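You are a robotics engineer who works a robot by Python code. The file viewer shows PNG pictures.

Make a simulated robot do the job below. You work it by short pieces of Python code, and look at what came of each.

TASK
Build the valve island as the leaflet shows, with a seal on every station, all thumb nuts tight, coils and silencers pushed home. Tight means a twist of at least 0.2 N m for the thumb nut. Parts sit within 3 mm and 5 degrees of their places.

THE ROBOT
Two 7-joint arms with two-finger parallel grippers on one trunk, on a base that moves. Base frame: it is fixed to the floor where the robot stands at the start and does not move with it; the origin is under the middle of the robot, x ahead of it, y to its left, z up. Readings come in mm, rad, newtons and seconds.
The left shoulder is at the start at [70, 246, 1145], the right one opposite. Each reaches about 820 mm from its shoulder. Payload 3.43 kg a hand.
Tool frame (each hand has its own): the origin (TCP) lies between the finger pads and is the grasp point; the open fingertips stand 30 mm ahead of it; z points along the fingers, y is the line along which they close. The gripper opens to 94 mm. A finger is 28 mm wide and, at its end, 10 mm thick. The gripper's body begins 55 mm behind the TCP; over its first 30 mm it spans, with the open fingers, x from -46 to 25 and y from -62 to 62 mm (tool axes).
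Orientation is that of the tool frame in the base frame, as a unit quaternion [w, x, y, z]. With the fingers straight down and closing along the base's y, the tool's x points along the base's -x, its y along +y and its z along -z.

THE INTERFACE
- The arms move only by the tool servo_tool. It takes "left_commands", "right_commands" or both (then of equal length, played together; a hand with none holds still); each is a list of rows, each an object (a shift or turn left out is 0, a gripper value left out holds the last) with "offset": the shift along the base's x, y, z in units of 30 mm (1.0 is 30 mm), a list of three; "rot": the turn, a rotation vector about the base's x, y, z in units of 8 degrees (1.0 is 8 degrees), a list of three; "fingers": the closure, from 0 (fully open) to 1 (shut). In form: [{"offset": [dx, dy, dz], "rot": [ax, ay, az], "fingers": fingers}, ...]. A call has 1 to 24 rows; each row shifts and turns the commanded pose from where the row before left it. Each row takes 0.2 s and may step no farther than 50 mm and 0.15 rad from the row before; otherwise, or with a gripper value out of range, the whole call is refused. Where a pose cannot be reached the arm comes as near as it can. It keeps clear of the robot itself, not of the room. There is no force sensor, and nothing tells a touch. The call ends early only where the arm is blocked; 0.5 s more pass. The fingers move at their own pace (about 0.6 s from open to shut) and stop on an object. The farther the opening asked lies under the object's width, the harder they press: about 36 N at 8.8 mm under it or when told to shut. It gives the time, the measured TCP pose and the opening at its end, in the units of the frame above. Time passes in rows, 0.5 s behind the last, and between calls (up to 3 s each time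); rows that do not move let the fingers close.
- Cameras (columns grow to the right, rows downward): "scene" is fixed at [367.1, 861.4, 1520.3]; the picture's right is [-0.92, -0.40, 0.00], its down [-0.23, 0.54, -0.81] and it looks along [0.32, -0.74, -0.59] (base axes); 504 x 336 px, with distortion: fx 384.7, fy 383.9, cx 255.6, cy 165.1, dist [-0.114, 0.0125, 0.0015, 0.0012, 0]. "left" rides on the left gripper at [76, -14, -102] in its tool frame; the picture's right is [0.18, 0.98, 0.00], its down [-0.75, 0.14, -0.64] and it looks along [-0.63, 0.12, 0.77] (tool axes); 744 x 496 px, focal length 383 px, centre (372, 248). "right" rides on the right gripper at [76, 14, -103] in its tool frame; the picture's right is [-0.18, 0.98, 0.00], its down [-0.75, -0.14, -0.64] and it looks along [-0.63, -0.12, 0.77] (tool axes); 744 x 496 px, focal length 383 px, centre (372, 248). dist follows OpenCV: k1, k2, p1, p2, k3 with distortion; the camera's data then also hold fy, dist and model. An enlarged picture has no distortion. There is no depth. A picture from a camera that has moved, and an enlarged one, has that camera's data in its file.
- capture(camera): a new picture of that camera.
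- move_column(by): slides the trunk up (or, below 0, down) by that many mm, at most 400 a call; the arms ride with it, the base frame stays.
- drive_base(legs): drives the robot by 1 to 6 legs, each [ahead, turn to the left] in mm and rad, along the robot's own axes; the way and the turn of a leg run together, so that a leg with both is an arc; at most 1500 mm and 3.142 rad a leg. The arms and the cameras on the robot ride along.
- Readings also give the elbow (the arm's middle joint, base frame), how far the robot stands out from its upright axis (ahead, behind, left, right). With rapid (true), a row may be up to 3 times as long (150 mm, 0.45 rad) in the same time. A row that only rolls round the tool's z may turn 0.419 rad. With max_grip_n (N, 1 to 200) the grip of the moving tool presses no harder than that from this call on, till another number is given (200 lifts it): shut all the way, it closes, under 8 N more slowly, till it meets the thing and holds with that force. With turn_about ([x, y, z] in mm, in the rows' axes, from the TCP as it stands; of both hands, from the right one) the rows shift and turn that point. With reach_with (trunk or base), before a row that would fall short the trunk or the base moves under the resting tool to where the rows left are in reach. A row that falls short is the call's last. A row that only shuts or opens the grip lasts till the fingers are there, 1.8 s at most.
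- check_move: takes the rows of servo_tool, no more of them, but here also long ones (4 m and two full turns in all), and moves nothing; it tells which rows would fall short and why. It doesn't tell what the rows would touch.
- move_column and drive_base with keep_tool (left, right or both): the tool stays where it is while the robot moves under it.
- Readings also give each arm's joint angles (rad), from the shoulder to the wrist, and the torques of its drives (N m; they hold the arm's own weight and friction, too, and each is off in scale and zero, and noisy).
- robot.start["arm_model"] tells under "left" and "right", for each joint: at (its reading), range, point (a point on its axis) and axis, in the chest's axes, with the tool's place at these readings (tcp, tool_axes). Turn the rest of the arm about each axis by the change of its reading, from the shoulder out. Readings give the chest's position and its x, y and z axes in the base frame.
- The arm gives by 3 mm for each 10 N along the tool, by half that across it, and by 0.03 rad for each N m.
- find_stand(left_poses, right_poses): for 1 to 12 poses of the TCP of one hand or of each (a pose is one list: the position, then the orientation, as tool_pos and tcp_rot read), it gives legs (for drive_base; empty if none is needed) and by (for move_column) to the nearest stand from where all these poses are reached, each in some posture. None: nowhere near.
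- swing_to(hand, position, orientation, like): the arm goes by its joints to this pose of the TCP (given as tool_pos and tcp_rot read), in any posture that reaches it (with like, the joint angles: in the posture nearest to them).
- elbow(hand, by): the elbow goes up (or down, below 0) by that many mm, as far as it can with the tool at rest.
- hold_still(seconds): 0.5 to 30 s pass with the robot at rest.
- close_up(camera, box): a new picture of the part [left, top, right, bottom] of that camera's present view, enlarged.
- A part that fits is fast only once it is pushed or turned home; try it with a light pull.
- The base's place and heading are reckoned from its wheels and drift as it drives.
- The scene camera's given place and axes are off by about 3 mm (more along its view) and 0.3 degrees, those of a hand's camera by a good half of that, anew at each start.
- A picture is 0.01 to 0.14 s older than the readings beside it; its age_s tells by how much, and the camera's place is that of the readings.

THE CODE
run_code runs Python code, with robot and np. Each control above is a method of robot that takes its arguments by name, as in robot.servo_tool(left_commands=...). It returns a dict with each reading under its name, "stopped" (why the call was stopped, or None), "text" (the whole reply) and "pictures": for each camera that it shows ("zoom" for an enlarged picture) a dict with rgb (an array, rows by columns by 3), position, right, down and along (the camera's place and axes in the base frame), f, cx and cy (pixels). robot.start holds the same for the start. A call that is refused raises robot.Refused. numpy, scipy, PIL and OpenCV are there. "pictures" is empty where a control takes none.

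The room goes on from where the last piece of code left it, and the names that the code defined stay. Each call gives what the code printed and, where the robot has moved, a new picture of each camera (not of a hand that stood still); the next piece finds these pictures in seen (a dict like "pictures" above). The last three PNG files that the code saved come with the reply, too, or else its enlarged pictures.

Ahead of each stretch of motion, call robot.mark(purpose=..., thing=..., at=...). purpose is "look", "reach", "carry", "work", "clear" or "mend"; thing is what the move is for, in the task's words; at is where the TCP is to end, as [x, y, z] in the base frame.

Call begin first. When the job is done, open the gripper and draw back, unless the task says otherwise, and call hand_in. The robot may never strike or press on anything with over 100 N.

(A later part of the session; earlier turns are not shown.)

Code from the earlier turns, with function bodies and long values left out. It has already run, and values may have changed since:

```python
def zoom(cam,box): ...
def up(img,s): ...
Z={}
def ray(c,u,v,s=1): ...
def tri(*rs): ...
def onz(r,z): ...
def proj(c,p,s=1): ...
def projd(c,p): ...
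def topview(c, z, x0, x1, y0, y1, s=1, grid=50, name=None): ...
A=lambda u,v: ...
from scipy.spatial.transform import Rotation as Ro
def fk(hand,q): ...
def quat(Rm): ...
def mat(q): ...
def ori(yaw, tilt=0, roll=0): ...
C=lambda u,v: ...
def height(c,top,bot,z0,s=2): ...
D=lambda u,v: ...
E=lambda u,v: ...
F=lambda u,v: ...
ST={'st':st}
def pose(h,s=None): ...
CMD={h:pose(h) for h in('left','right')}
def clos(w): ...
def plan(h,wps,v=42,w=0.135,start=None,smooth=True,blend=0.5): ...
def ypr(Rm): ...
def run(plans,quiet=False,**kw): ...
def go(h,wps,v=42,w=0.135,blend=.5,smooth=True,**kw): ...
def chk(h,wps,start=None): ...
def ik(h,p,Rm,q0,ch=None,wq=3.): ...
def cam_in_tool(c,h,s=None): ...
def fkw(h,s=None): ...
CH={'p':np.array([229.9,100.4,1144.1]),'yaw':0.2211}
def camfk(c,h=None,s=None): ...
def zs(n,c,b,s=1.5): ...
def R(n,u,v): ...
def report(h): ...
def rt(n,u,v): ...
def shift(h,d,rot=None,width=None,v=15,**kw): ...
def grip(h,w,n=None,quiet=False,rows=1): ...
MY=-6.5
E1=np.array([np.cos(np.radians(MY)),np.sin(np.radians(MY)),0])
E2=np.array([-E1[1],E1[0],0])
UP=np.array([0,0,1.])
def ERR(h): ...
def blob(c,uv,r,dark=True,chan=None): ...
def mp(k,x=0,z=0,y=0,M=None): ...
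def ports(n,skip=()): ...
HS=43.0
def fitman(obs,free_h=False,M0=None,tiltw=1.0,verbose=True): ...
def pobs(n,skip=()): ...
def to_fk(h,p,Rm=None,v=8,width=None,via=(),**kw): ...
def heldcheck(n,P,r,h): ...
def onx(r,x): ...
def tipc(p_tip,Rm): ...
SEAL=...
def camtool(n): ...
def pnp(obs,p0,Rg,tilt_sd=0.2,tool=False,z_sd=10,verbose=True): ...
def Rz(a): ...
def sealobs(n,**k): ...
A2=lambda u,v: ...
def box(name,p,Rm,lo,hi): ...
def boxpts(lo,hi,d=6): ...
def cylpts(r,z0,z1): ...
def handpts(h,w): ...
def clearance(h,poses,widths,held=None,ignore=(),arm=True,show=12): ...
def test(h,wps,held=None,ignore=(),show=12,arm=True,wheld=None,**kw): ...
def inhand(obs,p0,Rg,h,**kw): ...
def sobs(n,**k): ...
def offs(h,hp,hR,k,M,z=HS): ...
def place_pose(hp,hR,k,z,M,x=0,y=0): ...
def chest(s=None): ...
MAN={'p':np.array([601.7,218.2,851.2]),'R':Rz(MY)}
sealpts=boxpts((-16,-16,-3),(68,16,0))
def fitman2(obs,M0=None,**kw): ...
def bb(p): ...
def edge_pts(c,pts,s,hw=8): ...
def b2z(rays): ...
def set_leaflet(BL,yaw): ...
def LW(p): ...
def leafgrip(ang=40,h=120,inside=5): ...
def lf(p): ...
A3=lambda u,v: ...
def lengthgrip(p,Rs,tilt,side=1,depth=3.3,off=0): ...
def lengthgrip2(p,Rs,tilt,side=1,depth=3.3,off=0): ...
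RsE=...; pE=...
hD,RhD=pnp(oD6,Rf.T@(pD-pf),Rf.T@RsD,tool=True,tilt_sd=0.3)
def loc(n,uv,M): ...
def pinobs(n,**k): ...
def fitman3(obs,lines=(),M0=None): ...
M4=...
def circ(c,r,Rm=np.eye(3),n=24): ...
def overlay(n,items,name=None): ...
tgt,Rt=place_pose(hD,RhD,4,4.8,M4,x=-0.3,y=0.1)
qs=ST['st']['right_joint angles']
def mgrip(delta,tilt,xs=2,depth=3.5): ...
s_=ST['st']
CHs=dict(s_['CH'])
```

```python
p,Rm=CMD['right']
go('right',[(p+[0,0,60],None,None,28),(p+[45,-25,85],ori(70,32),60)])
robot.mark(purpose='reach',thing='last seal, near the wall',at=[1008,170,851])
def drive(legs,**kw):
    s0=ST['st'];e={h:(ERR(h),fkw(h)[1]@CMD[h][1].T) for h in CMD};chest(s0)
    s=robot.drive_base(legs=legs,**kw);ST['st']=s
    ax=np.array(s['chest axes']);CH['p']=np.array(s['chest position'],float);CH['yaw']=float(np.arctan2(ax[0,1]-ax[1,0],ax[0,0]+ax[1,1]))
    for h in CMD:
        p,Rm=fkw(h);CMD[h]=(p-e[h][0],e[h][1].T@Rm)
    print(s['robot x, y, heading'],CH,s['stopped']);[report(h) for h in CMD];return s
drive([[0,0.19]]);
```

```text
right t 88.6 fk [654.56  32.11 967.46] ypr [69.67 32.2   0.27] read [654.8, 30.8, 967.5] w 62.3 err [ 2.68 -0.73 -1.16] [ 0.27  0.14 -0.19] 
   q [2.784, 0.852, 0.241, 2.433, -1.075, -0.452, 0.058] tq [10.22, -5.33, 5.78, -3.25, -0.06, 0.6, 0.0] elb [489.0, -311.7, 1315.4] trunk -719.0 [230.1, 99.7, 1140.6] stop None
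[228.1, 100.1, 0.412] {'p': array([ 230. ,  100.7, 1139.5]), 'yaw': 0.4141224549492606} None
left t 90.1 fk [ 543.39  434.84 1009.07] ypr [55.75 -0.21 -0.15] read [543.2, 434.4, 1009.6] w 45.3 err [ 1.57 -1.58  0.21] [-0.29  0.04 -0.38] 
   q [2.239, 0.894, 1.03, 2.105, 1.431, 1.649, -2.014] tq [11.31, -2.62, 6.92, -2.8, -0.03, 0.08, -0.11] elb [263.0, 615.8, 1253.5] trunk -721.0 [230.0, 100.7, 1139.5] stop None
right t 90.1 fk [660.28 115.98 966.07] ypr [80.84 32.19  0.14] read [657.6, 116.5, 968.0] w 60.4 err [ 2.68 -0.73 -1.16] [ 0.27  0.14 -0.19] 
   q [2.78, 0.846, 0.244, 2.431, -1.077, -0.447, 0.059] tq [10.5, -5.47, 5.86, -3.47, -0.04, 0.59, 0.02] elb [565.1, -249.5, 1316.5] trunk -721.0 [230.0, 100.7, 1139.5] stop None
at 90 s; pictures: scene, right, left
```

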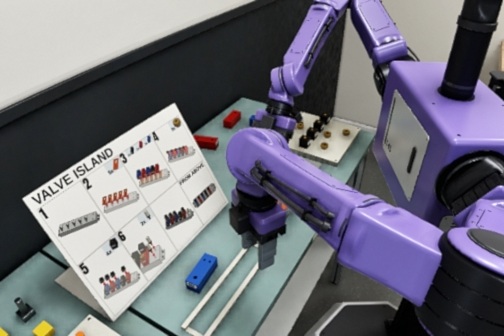

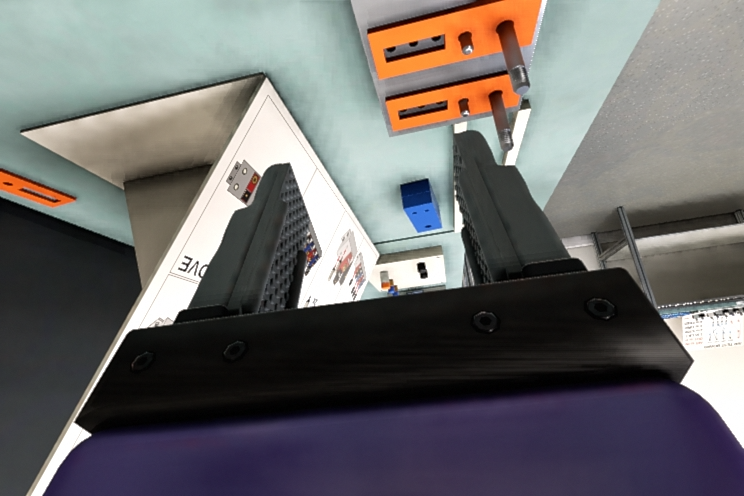

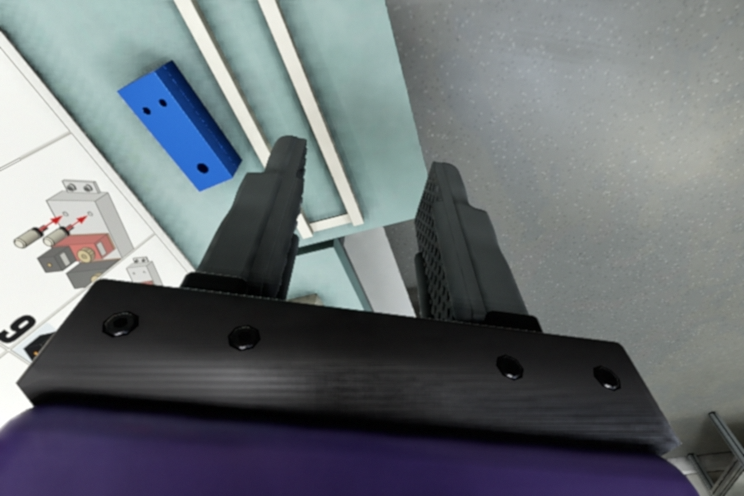

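```python
Z['P2r']=dict(seen['right'],hand='right',st=ST['st'],s=1)
print(bb(onz(R('P2r',263,73),823)),bb(onz(R('P2r',20,132),823)),'model',bb(LW((0,-420,0))),bb(LW((192,-420,0))))
print(proj(camfk(Z['P2r']),np.array([mp(2,0,43,M=M4),mp(1,0,43,M=M4),mp(2,20,14,M=M4)])))
gE,RgE=mgrip(25,41);hovE=gE-RgE[:,2]*40+UP*8;e=ERR('right')
wps=[((760,55,960),ori(66,36),52),((900,75,925),ori(59,41),48),(hovE-e,RgE,48,18)]
test('right',wps,show=45);chk('right',wps+[(gE-e,RgE)]);
```

```text
[715.27 254.87 823.  ] [903.54 254.13 823.  ] model [712.36 257.03 820.  ] [904.36 256.31 820.  ]
[[520.86  89.33]
 [506.92 147.39]
 [467.11  51.79]]
clear: [('wall', 'fing', 12.4, 14), ('wall', 'bar', 19.7, 14), ('wall', 'body', 27.0, 14), ('table', 'fing', 39.6, 14)] of 15 q_end [ 1.74  0.65  0.9   1.1  -0.59 -0.56 -0.47]
every row is in reach
at 90 s; pictures: scene
```

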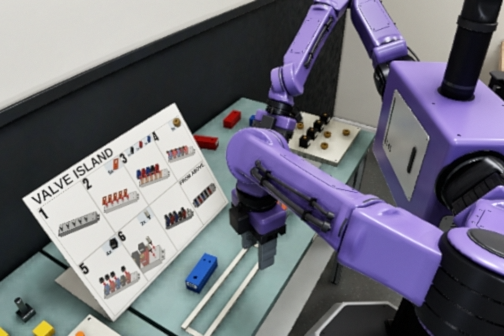

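```python
go('right',wps,v=36)
zs('E2','right',[250,20,490,180]);
g=seen['right']['rgb'].astype(float) if False else zoom('right',[100,60,500,330])['rgb'].astype(float);up((255*np.clip(g/70,0,1)**.8).astype(np.uint8),1.5).save('t.png')
```

```text
right t 93.7 fk [993.98 147.62 888.72] ypr [58.23 41.22  0.14] read [992.9, 148.7, 890.4] w 48.2 err [ 2.53  0.14 -1.09] [ 0.24 -0.02 -0.18] 
   q [1.745, 0.648, 0.876, 1.101, -0.565, -0.546, -0.485] tq [20.34, -1.99, 7.04, -4.32, 0.06, 0.64, -0.02] elb [676.9, -142.0, 1165.7] trunk -721.0 [230.5, 100.4, 1140.0] stop None
at 94 s; pictures: scene, right, zE2.png, t.png
```

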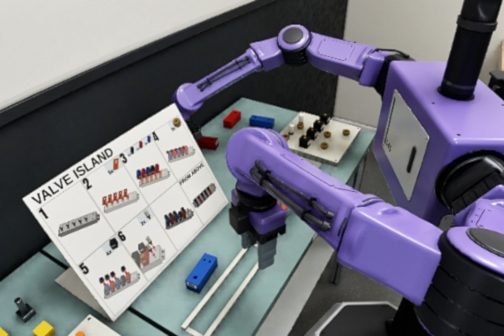

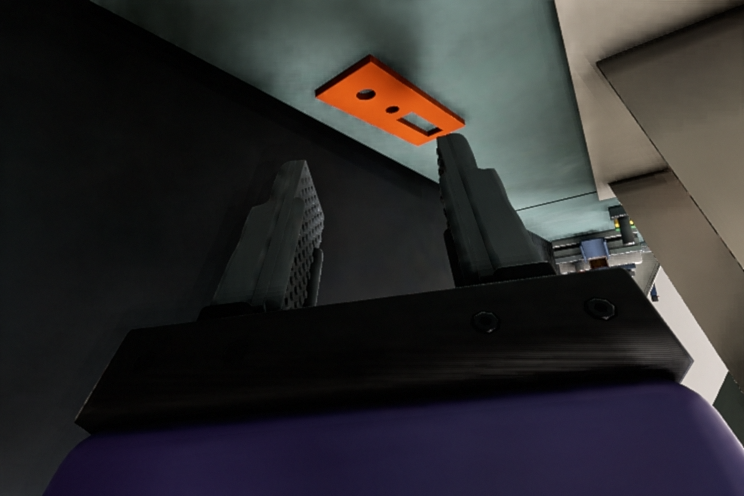

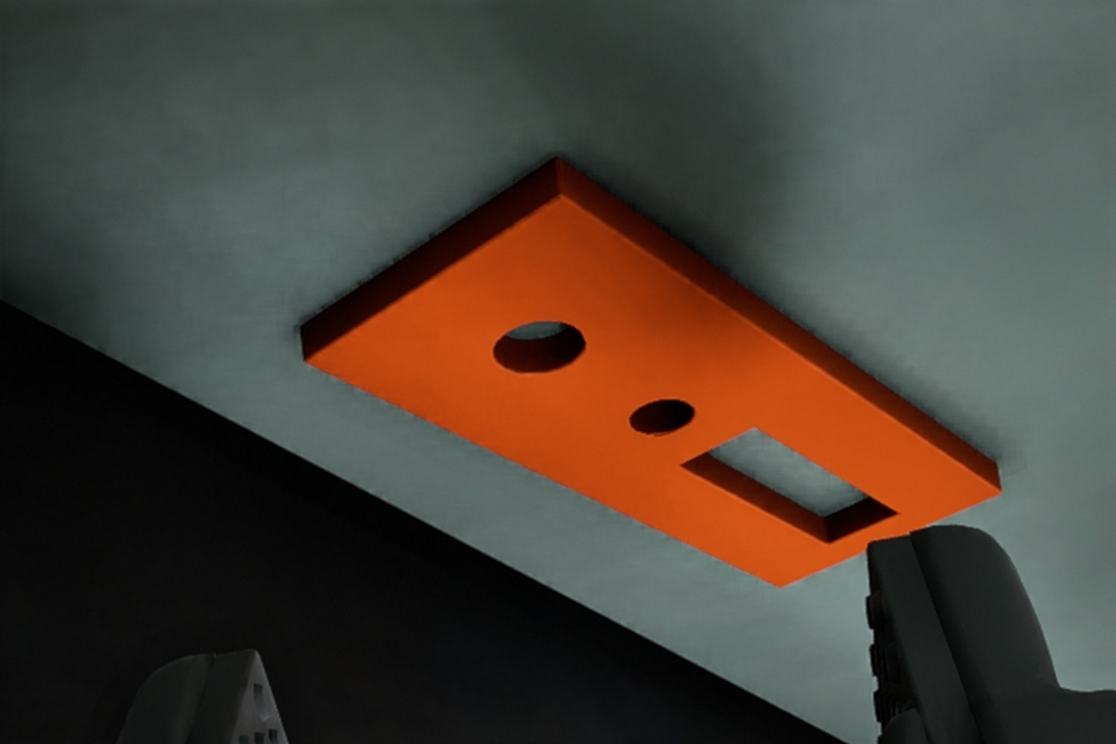

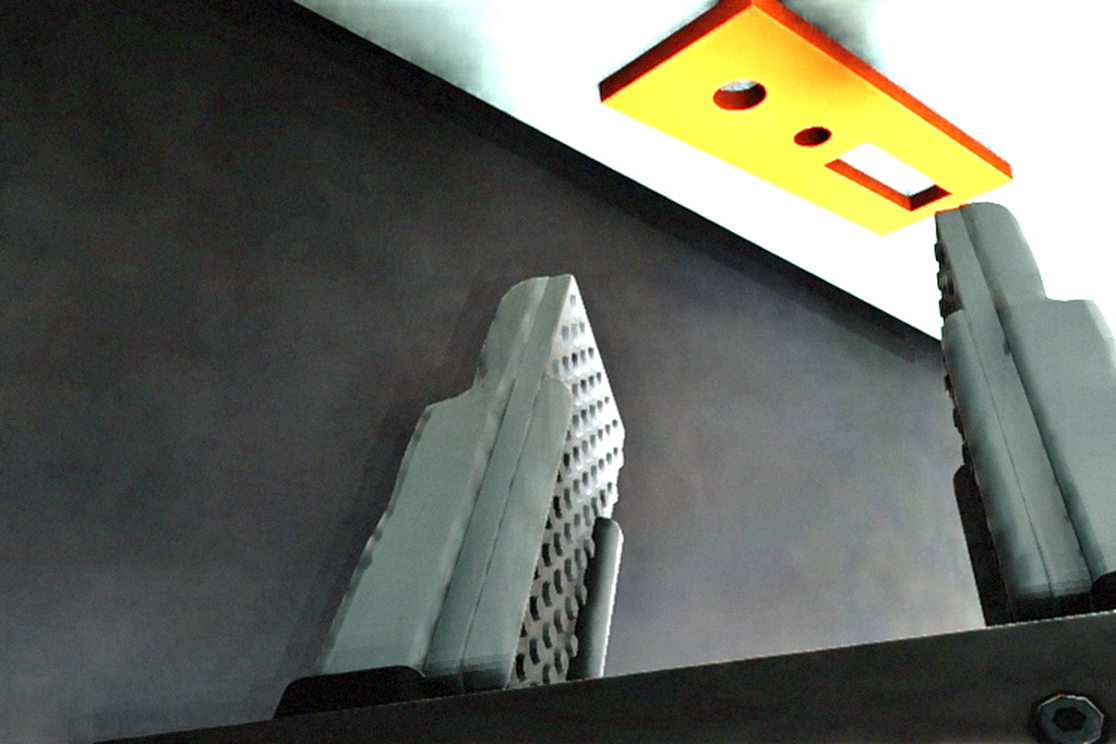

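```python
pE,RsE=pnp(sealobs('E2',big=(539.5,347),small=(662,417),c_nl=(562,194),c_nr=(304,361),c_fl=(1001,491),c_fr=(781,587),s_nl=(754,426),s_nr=(680,465),s_fl=(902,514),s_fr=(830,544)),pE,RsE)
print('bench edge',bb(onz(R('E2',0,299),pE[2]-3.2)),bb(onz(R('E2',846,743),pE[2]-3.2)),[bb(pE+RsE@np.array(SEAL[k])) for k in('c_nr','c_fr')])
gE,RgE=mgrip(25,41,xs=3);gE=gE-RgE[:,1]*(-2.2)*np.sign(-RgE[:,1]@E1)*-1 if False else gE-np.sign(RgE[:,1]@E1)*RgE[:,1]*2.2
for y in(-24.1,24.1):
    print([RsE.T@(gE+RgE@np.array([x,y,z])-pE) for x,z in((14,30),(9,30),(14,26))])
clearance('right',[(gE,RgE)],[48.2],show=10,arm=False)
to_fk('right',gE+UP*5,RgE,v=4,via=[(gE+UP*14-E1*5-E2*8,None,None,12)])
zs('E3','right',[220,50,500,240]);
```

```text
pnp p [1011.02  174.5   821.69] zyx [89.89 -0.19 -0.15] d [-0.4   1.6  -0.43  0.02  0.1  -0.21] res [0.5, 0.2, 0.5, -1.2, -0.9, -0.1, 0.6, 0.3, 2.7, 0.8, 0.2, 1.0, 0.3, 1.0, -0.2, -0.5, -2.8, -1.2, -1.0, -0.2]
bench edge [1018.35  251.23  818.49] [1017.66  433.47  818.49] [array([1002.45,  273.71,  821.68]), array([993.1 , 357.18, 821.96])]
[array([ -8.42, -18.69,  -3.51]), array([ -5.18, -20.66,  -0.25]), array([-10.65, -17.33,  -0.48])]
[array([16.69, 22.46, -3.49]), array([19.92, 20.49, -0.22]), array([14.46, 23.82, -0.46])]
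clear: [('table', 'fing', 1.0, 0), ('wall', 'fing', 4.8, 0)] of 1 q_end [ 1.74  0.65  0.88  1.1  -0.56 -0.55 -0.48]
right t 95.5 fk [1004.41  169.83  855.48] ypr [58.07 41.19  0.34] read [1004.4, 169.6, 855.9] w 48.2 err [ 2.56 -0.9  -0.64] [ 0.54  0.09 -0.38] 
   q [1.606, 0.541, 0.948, 0.915, -0.511, -0.562, -0.555] tq [21.37, -1.33, 6.8, -4.26, 0.18, 0.62, -0.07] elb [681.7, -108.9, 1131.6] trunk -721.0 [230.5, 100.3, 1140.0] stop None
at 95 s; pictures: scene, right, zE3.png
```

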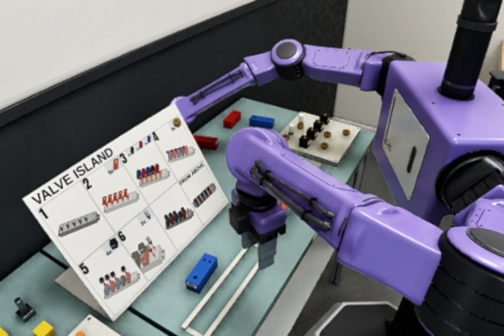

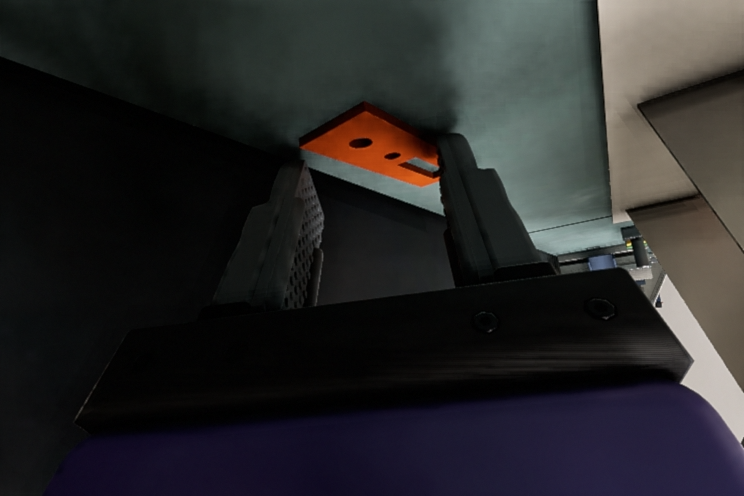

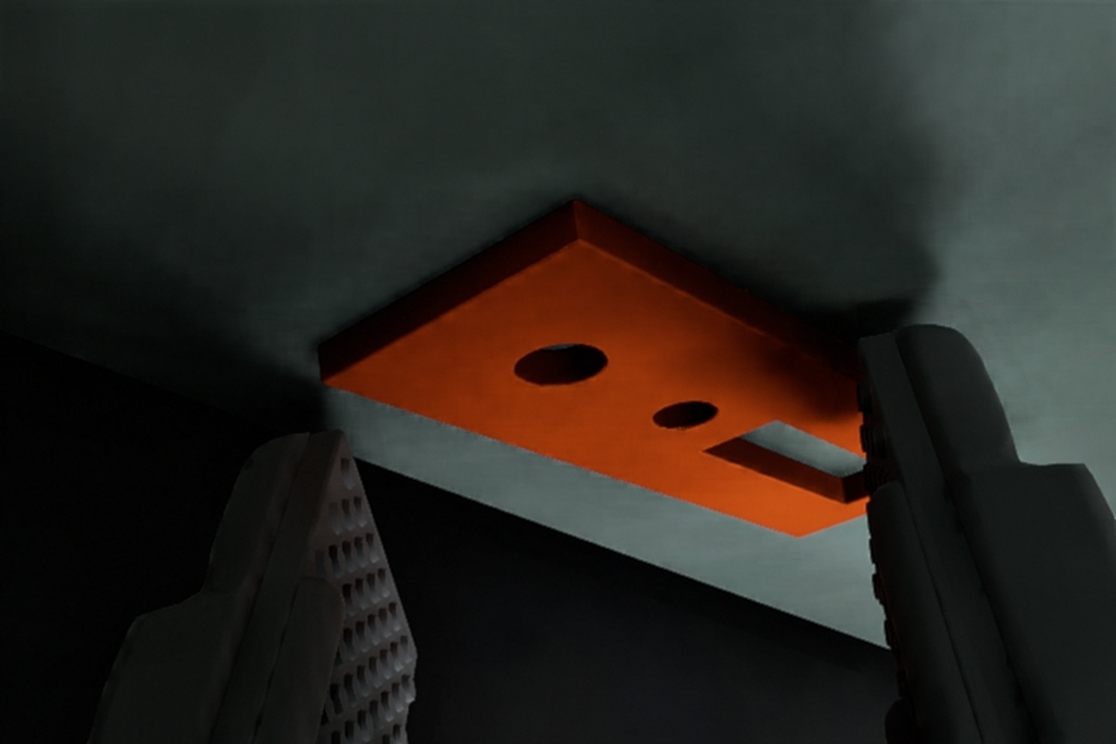

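```python
pE,RsE=pnp(sealobs('E3',big=(561,364),small=(685.5,415),c_nl=(578,239),c_nr=(322,384),c_fr=(800,538),s_nl=(777,420),s_nr=(703,452),s_fr=(845,504)),pE,RsE)
p,Rm=fkw('right')
for y in(-24.1,24.1):
    print([RsE.T@(p+Rm@np.array([x,y,z])-pE) for x,z in((14,30),(9,30),(14,26))])
c=[RsE.T@(p+Rm@np.array([14,y,30])-pE) for y in(-24.1,24.1)]
dy=-18.6-c[0][1];dz=-3.6-np.mean([x[2] for x in c]);print(dy,dz)
shift('right',RsE@np.array([0,dy,0])+UP*dz,v=3)
grip('right',0,30)
zs('E4','right',[220,50,500,240]);
```

```text
pnp p [1010.69  174.9   821.98] zyx [89.95 -0.19 -0.23] d [ 0.4   0.33  0.29 -0.09  0.    0.07] res [0.0, 0.9, -0.4, -0.6, 0.7, 0.3, -0.2, -0.3, -0.3, 0.2, -0.9, -0.0, -0.7, -1.1, 1.7, 0.6]
[array([ -9.79, -18.97,   1.55]), array([ -6.59, -20.97,   4.83]), array([-12.03, -17.61,   4.58])]
[array([15.5 , 22.06,  1.86]), array([18.71, 20.06,  5.13]), array([13.26, 23.41,  4.88])]
0.37075797251594267 -5.304633593426372
right t 96.3 fk [1003.87  170.91  852.72] ypr [58.19 41.24  0.24] read [1003.1, 170.0, 852.0] w 48.6 err [2.39 0.18 1.91] [ 0.54  0.   -0.33] 
   q [1.595, 0.536, 0.951, 0.908, -0.51, -0.555, -0.564] tq [20.79, -1.12, 6.02, -3.26, 0.14, 0.41, -0.04] elb [683.3, -108.0, 1128.8] trunk -721.0 [228.6, 100.7, 1141.7] stop None
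right t 97.0 fk [1003.9   169.85  852.05] ypr [58.28 41.04  0.06] read [1004.0, 169.5, 852.1] w 31.6 err [ 2.42 -0.89  1.24] [ 0.3  -0.01 -0.35] 
   q [1.597, 0.536, 0.946, 0.909, -0.511, -0.555, -0.562] tq [21.45, -1.15, 6.15, -3.45, 0.14, 0.48, -0.06] elb [684.2, -107.2, 1127.9] trunk -721.0 [228.7, 100.7, 1141.6] stop None
at 97 s; pictures: scene, right, zE4.png
```

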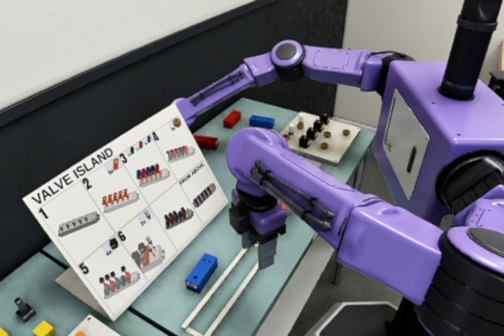

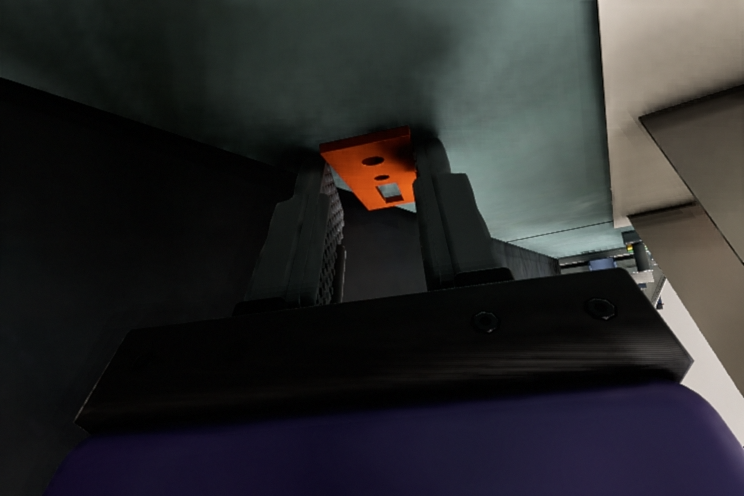

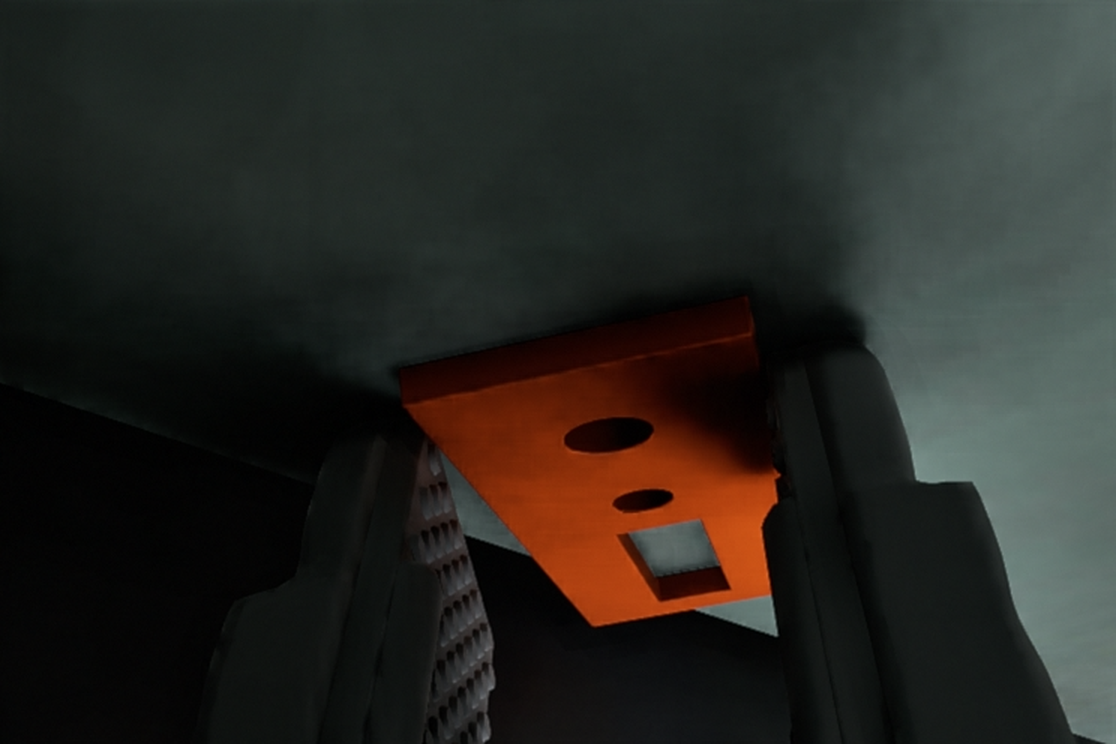

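```python
pf,Rf=fkw('right')
pE1,RsE1=pnp(sealobs('E4',big=(609,435),small=(643,500.5),c_nl=(753,330),c_nr=(403,405),c_fr=(593,627),s_nl=(701,518),s_nr=(616,535),s_fr=(659,602),s_fl=(731,590)),pE,Rz(60))
hE,RhE=Rf.T@(pE1-pf),Rf.T@RsE1;print(hE)
Rset=Rz(25);pset=785*E1+120*E2+UP*(pE1[2]+1.0);Rt=Rset@RhE.T;tgt=pset-Rt@hE;print(tgt,ypr(Rt))
robot.mark(purpose='carry',thing='last seal out to the open bench',at=[float(x) for x in tgt])
p,Rm=CMD['right'];e=ERR('right')
wps=[(p+UP*6-E1*8-E2*6,None,None,6),(p+UP*30-E1*55-E2*70,None,None,25),(tgt-e+UP*25+E1*15+E2*10,Rt,None,32),(tgt-e+UP*8,Rt,None,12)]
test('right',wps+[(tgt-e,Rt)],hE+sealpts@RhE.T,wheld=32,show=25)
```

```text
pnp p [1010.81  181.75  823.71] zyx [61.66 -0.17 -0.29] d [ 5.99  3.32  1.73 -0.28 -0.17  1.66] res [0.1, -0.5, 0.7, -1.1, 0.3, 1.5, -0.8, -0.4, -0.8, -0.5, -1.2, 0.7, 0.9, -0.7, 1.1, 0.7, -0.1, 0.0]
[ 8.24  0.35 30.41]
[781.03  24.85 853.1 ] [21.38 40.86  0.43]
clear: [('man', 'cam', -0.5, 13), ('table', 'held', 3.7, 13), ('table', 'fing', 3.9, 13), ('wall', 'held', 6.5, 0), ('wall', 'bar', 14.5, 0), ('wall', 'fing', 14.5, 0), ('wall', 'body', 21.8, 0), ('pin5', 'cam', 22.7, 13), ('foot', 'fing', 24.9, 4)] of 14 q_end [ 2.38  0.16 -0.09  2.28 -0.28  0.72 -0.25]
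at 97 s; pictures: none, as the robot has not moved
```

```python
Rset=Rz(22);pset=850*E1+150*E2+UP*(pE1[2]+1.0);Rt=Rset@RhE.T;tgt=pset-Rt@hE;print(tgt,ypr(Rt))
robot.mark(purpose='carry',thing='last seal out to the open bench',at=[float(x) for x in tgt])
wps=[(p+UP*6-E1*8-E2*6,None,None,6),(p+UP*25-E1*50-E2*70,None,None,25),(tgt-e+UP*22+E1*15+E2*8,Rt,None,28),(tgt-e+UP*6,Rt,None,10)]
test('right',wps+[(tgt-e,Rt)],hE+sealpts@RhE.T,wheld=32,show=25)
go('right',wps)
zs('E5','right',[220,50,500,240]);
```

```text
[848.74  47.96 853.1 ] [18.38 40.86  0.43]
clear: [('table', 'held', 3.7, 13), ('table', 'fing', 3.9, 13), ('wall', 'held', 6.6, 0), ('wall', 'bar', 14.6, 0), ('wall', 'fing', 14.6, 0), ('wall', 'body', 21.9, 0), ('foot', 'fing', 24.7, 4)] of 14 q_end [ 2.3   0.08 -0.08  2.03 -0.19  0.52 -0.09]
right t 100.3 fk [848.67  48.16 858.73] ypr [17.99 41.06  0.82] read [847.7, 48.2, 857.8] w 31.2 err [ 2.35 -0.68  0.87] [ 0.34 -0.1  -0.14] 
   q [2.297, -0.026, -0.133, 2.033, -0.321, 0.529, 0.133] tq [16.17, -1.38, -0.73, -4.04, -0.01, 0.67, -0.05] elb [607.5, 1.1, 1310.4] trunk -721.0 [228.6, 101.6, 1144.0] stop None
at 100 s; pictures: scene, right, zE5.png
```

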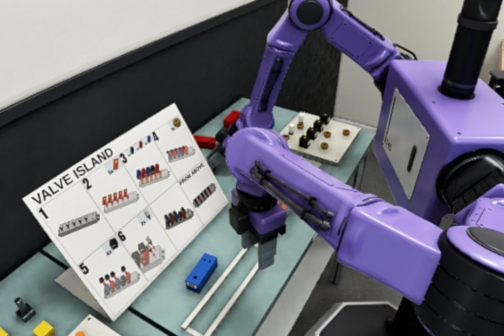

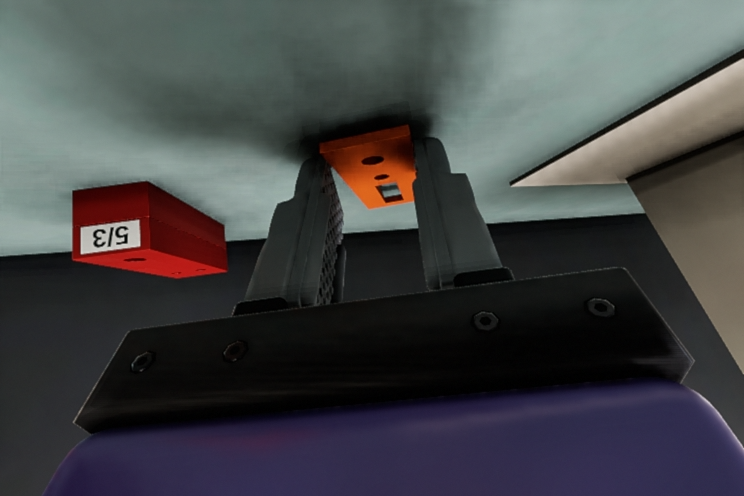

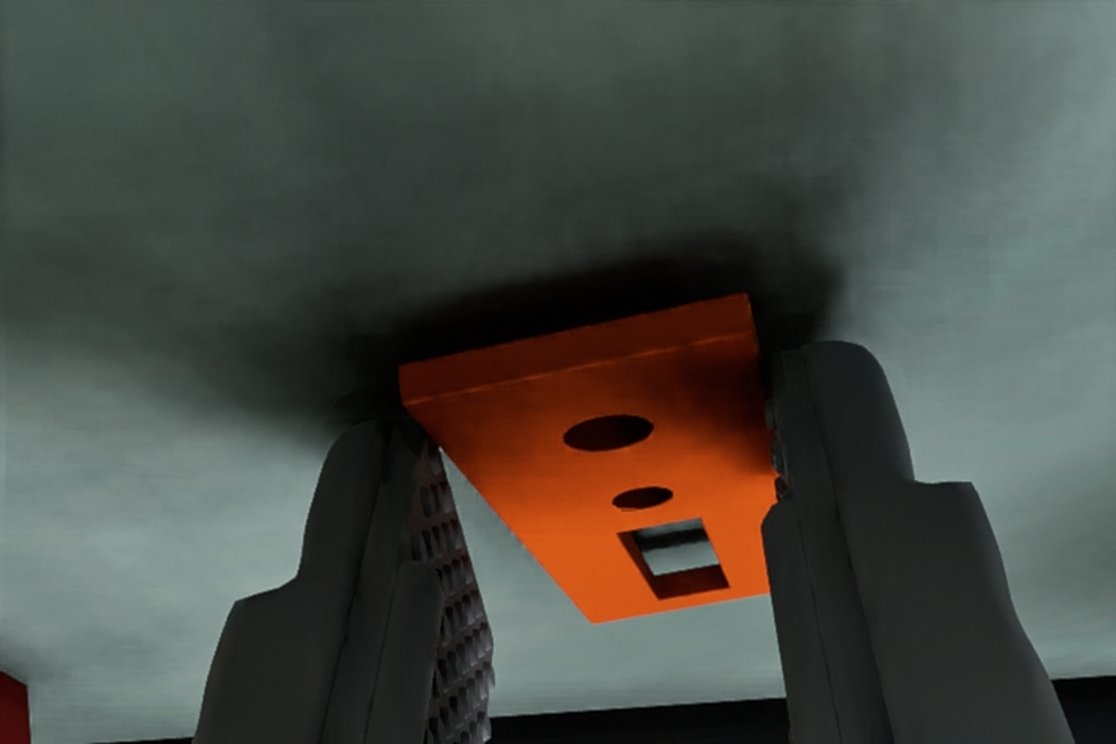

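```python
shift('right',[0,0,-5.3],v=4)
grip('right',44)
pf,Rf=fkw('right');pE2,RsE2=pf+Rf@hE,Rf@RhE;pE2[2]=823.2;yE=Ro.from_matrix(RsE2).as_euler('ZYX',degrees=True)[0];RsE2=Rz(yE)
def widthgrip(p,Rs,xs,tilt,depth,flip=False):
    y=Ro.from_matrix(Rs).as_euler('ZYX',degrees=True)[0];Rm=ori(y+180*flip,tilt)
    return tipc(p+Rs@np.array([xs,0,0])+UP*(-depth+14*abs(np.sin(np.radians(tilt)))),Rm),Rm
g2,R2=widthgrip(pE2,RsE2,44,-10,3.2);e=ERR('right')
wps=[(pf-e+UP*14+RsE2[:,0]*12,ori(yE,30),None,12),(g2-e+UP*16,R2),(g2-e+UP*6,R2,None,8)]
rows,path=plan('right',wps);q=ST['st']['right_joint angles']
for p_,R_ in path:
    q,er,J=ik('right',p_+e,R_,q);print(np.round(q,2),round(er,1),J[3])
hE2,RhE2=R2.T@(pE2-g2),R2.T@RsE2
tgt,Rt=place_pose(hE2,RhE2,5,HS+8,MAN);t0,_=place_pose(hE2,RhE2,5,3,MAN)
for p_,R_ in((g2+UP*60,R2),((740,30,950),ori(8,-10)),(tgt,Rt),(t0,Rt)):
    q,er,J=ik('right',p_,R_,q);print(np.round(q,2),round(er,1),J[3])
chk('right',wps+[((740,30,950),ori(8,-10)),(tgt,Rt),(t0,Rt)]);
```

```text
right t 101.1 fk [848.88  47.95 853.84] ypr [17.92 41.04  0.9 ] read [848.4, 48.4, 852.6] w 31.2 err [ 2.56 -0.9   1.28] [ 0.4  -0.06 -0.16] 
   q [2.281, -0.024, -0.133, 2.025, -0.321, 0.538, 0.129] tq [15.94, -1.84, -0.71, -4.43, 0.12, 0.7, -0.02] elb [608.8, 3.9, 1312.0] trunk -721.0 [228.7, 101.6, 1143.9] stop None
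right t 101.7 fk [849.19  48.07 853.46] ypr [17.79 41.04  0.99] read [848.5, 48.6, 852.3] w 44.3 err [ 2.87 -0.77  0.91] [ 0.46 -0.04 -0.23] 
   q [2.279, -0.024, -0.133, 2.023, -0.321, 0.538, 0.131] tq [16.13, -1.34, -0.85, -4.11, 0.03, 0.67, -0.05] elb [608.8, 3.9, 1312.0] trunk -721.0 [228.7, 101.5, 1144.0] stop None
[ 2.31  0.01 -0.12  1.99 -0.33  0.39  0.16] 0.0 [ 610.46   -8.76 1316.55]
[ 2.34  0.1  -0.08  1.91 -0.33  0.12  0.19] 0.0 [ 614.14  -33.74 1322.69]
[ 2.32  0.16 -0.03  1.79 -0.28 -0.15  0.22] 0.0 [ 622.06  -47.17 1316.84]
[ 2.27  0.2   0.02  1.64 -0.2  -0.43  0.26] 0.0 [ 632.29  -52.63 1303.98]
[ 2.19  0.21  0.06  1.47 -0.11 -0.71  0.3 ] 0.0 [ 643.45  -51.46 1285.49]
[ 2.09  0.21  0.11  1.27 -0.   -0.99  0.35] 0.0 [ 654.86  -45.27 1260.51]
[ 1.97  0.2   0.14  1.04  0.1  -1.27  0.41] 0.0 [ 665.01  -36.02 1228.36]
[ 1.91  0.2   0.16  0.95  0.13 -1.36  0.43] 0.0 [ 668.55  -31.94 1212.29]
[ 1.9   0.19  0.16  0.95  0.13 -1.36  0.43] 0.0 [ 669.12  -31.46 1209.47]
[ 2.03  0.2   0.16  1.    0.16 -1.44  0.47] 0.0 [ 660.42  -37.91 1243.09]
[ 2.63  0.17  0.    1.95  0.11 -0.99  0.58] 0.0 [ 565.54  -75.09 1377.57]
[ 2.83  0.11 -0.04  2.4   0.15 -0.68  0.67] 0.0 [ 513.1   -79.98 1408.74]
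[ 2.65  0.12 -0.03  2.37  0.09 -0.5   0.61] 0.0 [ 556.28  -63.16 1382.77]
every row is in reach
at 102 s; pictures: scene, right
```

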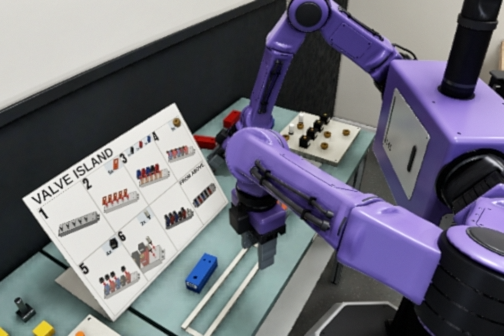

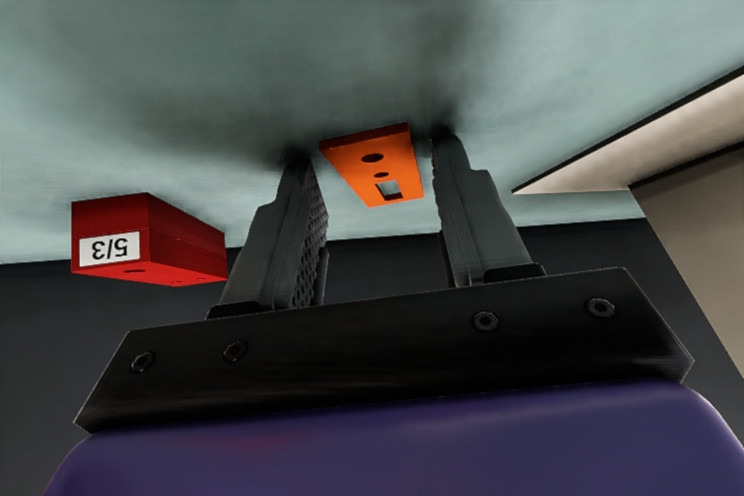

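```python
test('right',wps,show=30)
robot.mark(purpose='reach',thing='last seal, upright grip',at=[float(x) for x in g2])
go('right',wps,w=0.12)
zs('E6','right',[240,0,500,260]);
```

```text
clear: [('table', 'fing', 8.4, 0)] of 9 q_end [ 1.9   0.19  0.16  0.95  0.13 -1.36  0.43]
right t 104.3 fk [908.2   72.07 858.65] ypr [21.71 -9.76 -0.08] read [908.4, 72.1, 857.3] w 44.3 err [ 3.36 -0.06  1.58] [ 0.02 -0.25 -0.04] 
   q [1.904, 0.204, 0.178, 0.949, 0.108, -1.354, 0.44] tq [22.2, -1.58, 1.68, -6.81, -0.08, 0.09, -0.07] elb [669.3, -32.3, 1210.6] trunk -721.0 [228.7, 101.5, 1144.0] stop None
at 104 s; pictures: scene, right, zE6.png
```

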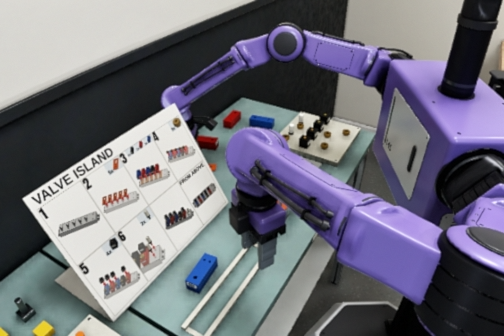

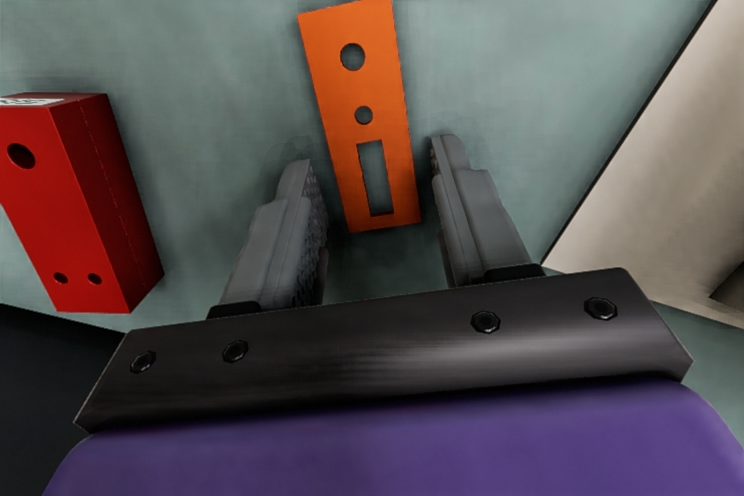

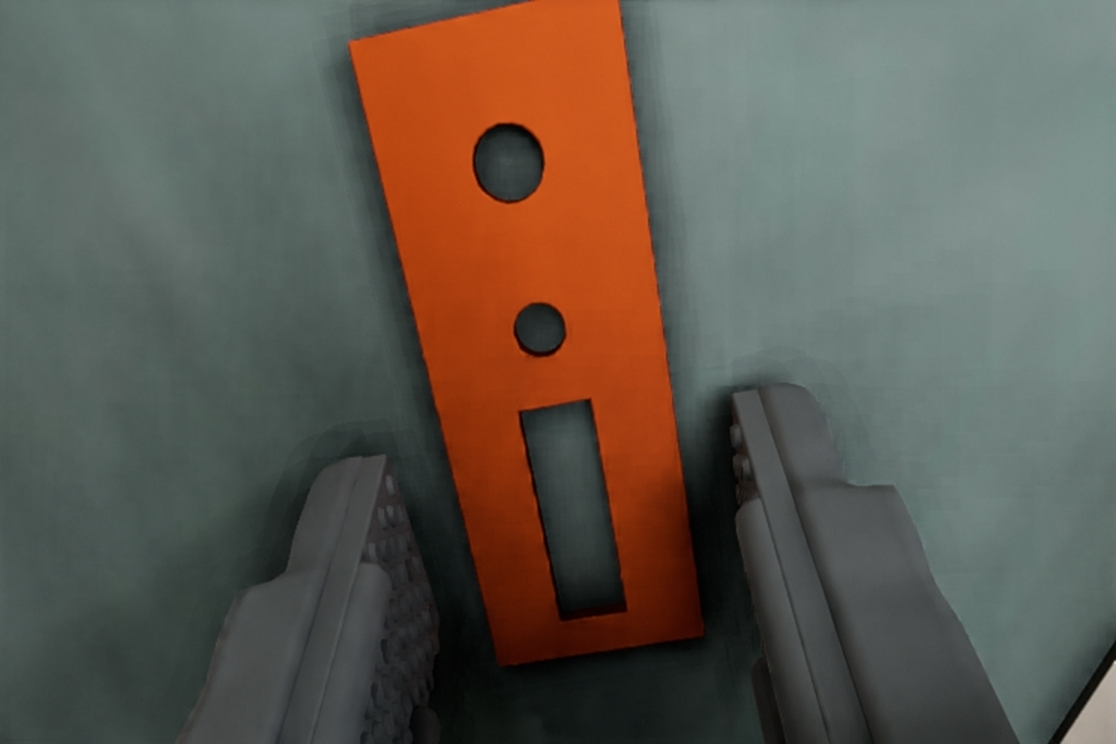

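```python
pE3,RsE3=pnp(sealobs('E6',big=(508.5,162.5),small=(540,329.5),s_nr=(518,411),s_nl=(591,398.5),s_fr=(560,621),s_fl=(627.5,611),c_fr=(499,666),c_fl=(705,636),c_nr=(349,42)),pE2,RsE2)
zs('R2a','right',[0,70,260,330])
g2,R2=widthgrip(pE3,RsE3,44,-10,3.4)
to_fk('right',g2,None,v=3)
grip('right',0,30)
robot.mark(purpose='carry',thing='seal to station 5',at=[628,5,885])
p=CMD['right'][0]
go('right',[(p+[-1,0,10],None,None,6),(p+[-40,-12,60],None,None,22)])
zs('E7','right',[240,0,500,260]);
```

```text
pnp p [862.21  53.34 825.14] zyx [21.74 -0.17  0.05] d [ 0.27  0.14  1.94  0.05 -0.17 -0.03] res [0.7, 0.9, 0.4, 0.5, 0.5, 0.5, -0.3, 0.3, 1.2, -0.3, -0.7, -0.3, -0.6, -0.1, -0.2, -0.7, -1.0, -1.0]
right t 105.2 fk [907.54  70.63 853.4 ] ypr [21.73 -9.81 -0.09] read [907.1, 71.4, 853.3] w 44.3 err [ 2.98 -0.99  1.14] [-0.01 -0.21 -0.02] 
   q [1.895, 0.206, 0.178, 0.949, 0.103, -1.344, 0.435] tq [21.27, -1.08, 1.75, -7.29, -0.05, 0.06, -0.08] elb [669.0, -32.8, 1206.6] trunk -721.0 [228.7, 101.5, 1143.9] stop None
right t 106.2 fk [907.61  70.08 853.28] ypr [21.57 -9.84 -0.11] read [907.0, 71.2, 853.0] w 30.5 err [ 3.05 -1.54  1.02] [-0.04 -0.19 -0.18] 
   q [1.895, 0.206, 0.176, 0.949, 0.105, -1.344, 0.436] tq [21.79, -1.92, 1.89, -6.58, -0.07, 0.06, -0.07] elb [668.9, -31.8, 1205.9] trunk -721.0 [228.7, 101.5, 1143.9] stop None
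right t 107.9 fk [867.65  59.38 913.65] ypr [21.62 -9.72 -0.05] read [866.6, 59.0, 912.0] w 30.5 err [ 3.09 -0.24  1.39] [ 0.06 -0.27 -0.14] 
   q [2.187, 0.23, 0.131, 1.3, 0.07, -1.272, 0.457] tq [19.45, -1.77, 2.34, -7.0, 0.08, -0.09, 0.01] elb [646.1, -54.0, 1281.7] trunk -721.0 [228.9, 101.5, 1143.9] stop None
at 108 s; pictures: scene, right, zR2a.png, zE7.png
```

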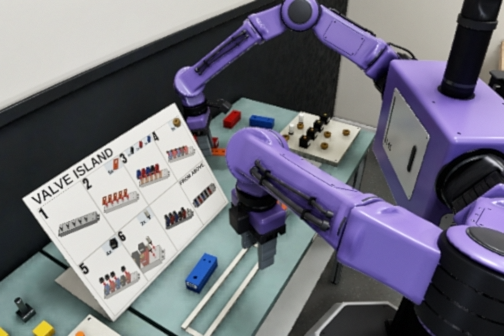

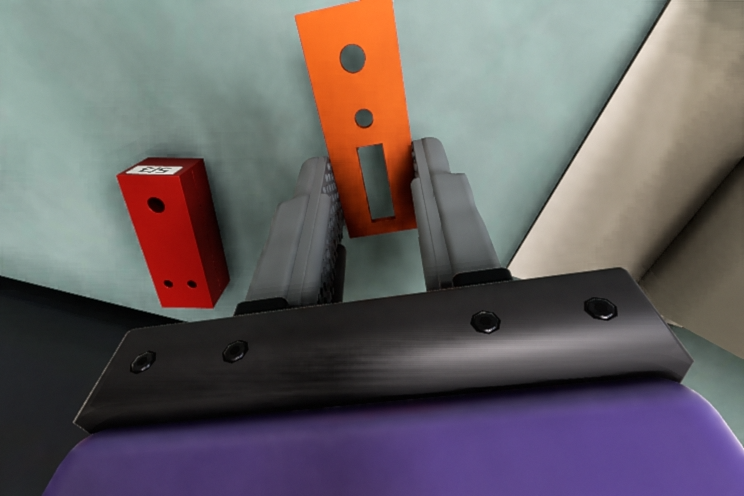

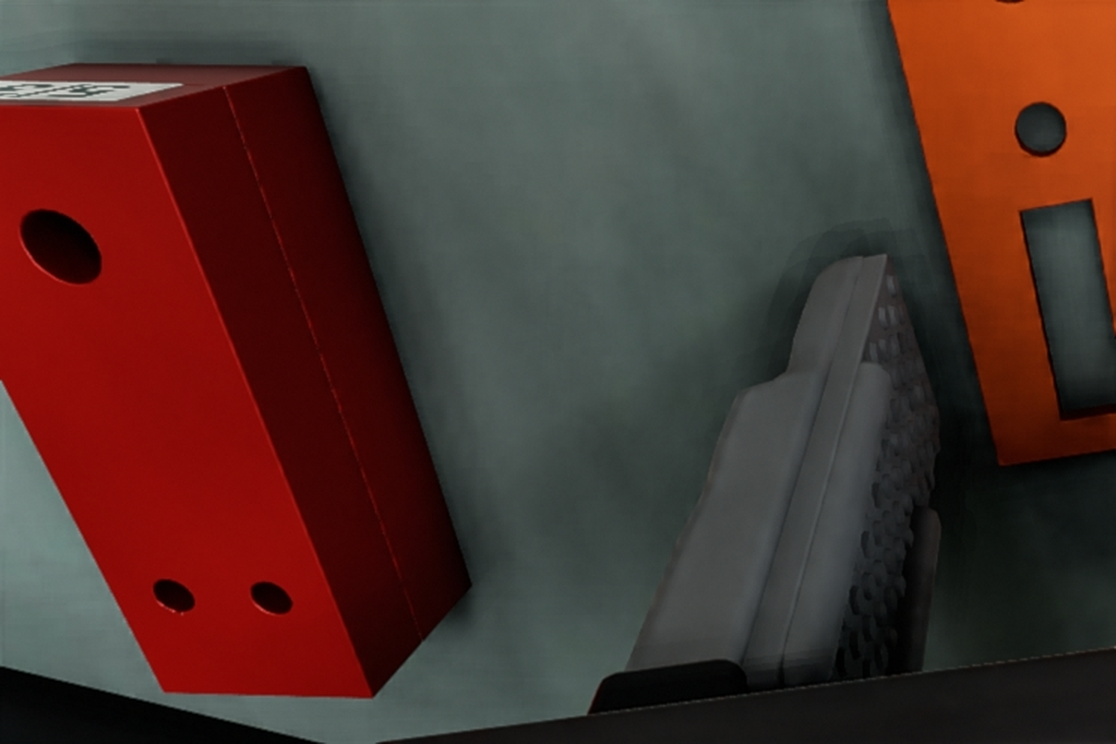

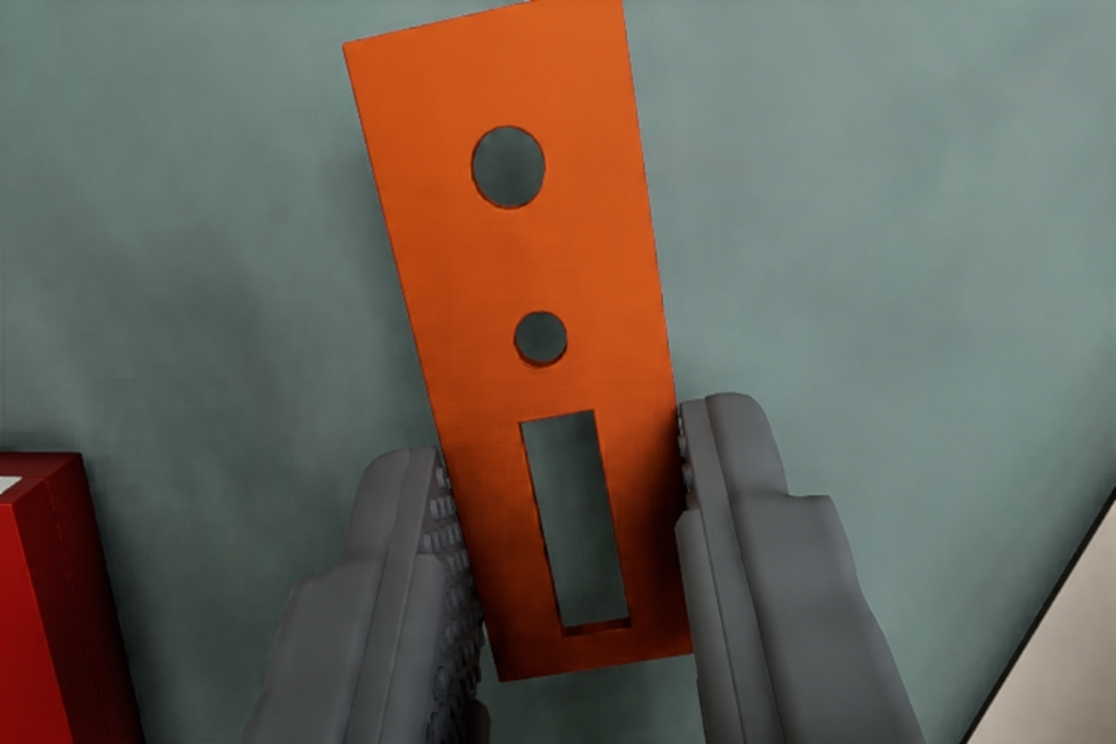

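```python
Rf=R2
hE,RhE=pnp(sealobs('E7',big=(508.5,167.5),small=(540.5,339),s_nr=(517,422),s_nl=(594.5,409),s_fr=(562,638),s_fl=(632,627),c_fr=(499,681),c_nr=(342,45)),R2.T@(pE3-g2),R2.T@RsE3,tool=True,tilt_sd=0.5)
M5={'p':MAN['p']+[-1,0,2.],'R':Rz(-6.4)}
tgt,Rt=place_pose(hE,RhE,5,HS+3+5,M5);print(tgt,ypr(Rt))
e=ERR('right')
wps=[((740,30,945),ori(8,-10)),(tgt-e+[8,0,16],Rt),(tgt-e,Rt,None,10)]
test('right',wps,hE+sealpts@RhE.T,wheld=31,show=25)
r=chk('right',wps)
if r['text'].startswith('every'):
    go('right',wps,v=36)
    zs('E8','right',[240,0,500,260]);zs('E9','right',[420,0,744,220]);
```

```text
pnp p [43.71 -0.2  37.15] zyx [ 179.71   10.48 -179.69] d [-0.29 -0.2  -0.29  0.32 -0.31  0.29] res [-0.4, 0.9, 0.3, 0.1, 1.7, 0.6, -1.8, 0.4, 1.3, -1.6, -1.4, -0.9, 0.2, 1.7, 0.1, -1.3]
[626.96   6.08 932.78] [ -6.75 -10.47  -0.37]
clear: [('stud5', 'held', 5.8, 8)] of 9 q_end [ 2.83  0.15 -0.03  2.39  0.09 -0.7   0.74]
every row is in reach
right t 110.4 fk [626.58   5.27 931.06] ypr [ -7.08 -10.57  -0.52] read [626.9, 4.4, 931.1] w 30.5 err [ 2.71 -1.05 -0.33] [-0.14  0.11 -0.3 ] 
   q [2.841, 0.152, -0.026, 2.391, 0.079, -0.714, 0.754] tq [10.24, -2.47, 1.41, -4.72, -0.03, 0.08, -0.06] elb [515.4, -92.9, 1406.5] trunk -721.0 [229.7, 100.9, 1140.0] stop None
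at 110 s; pictures: scene, right, zE8.png, zE9.png
```

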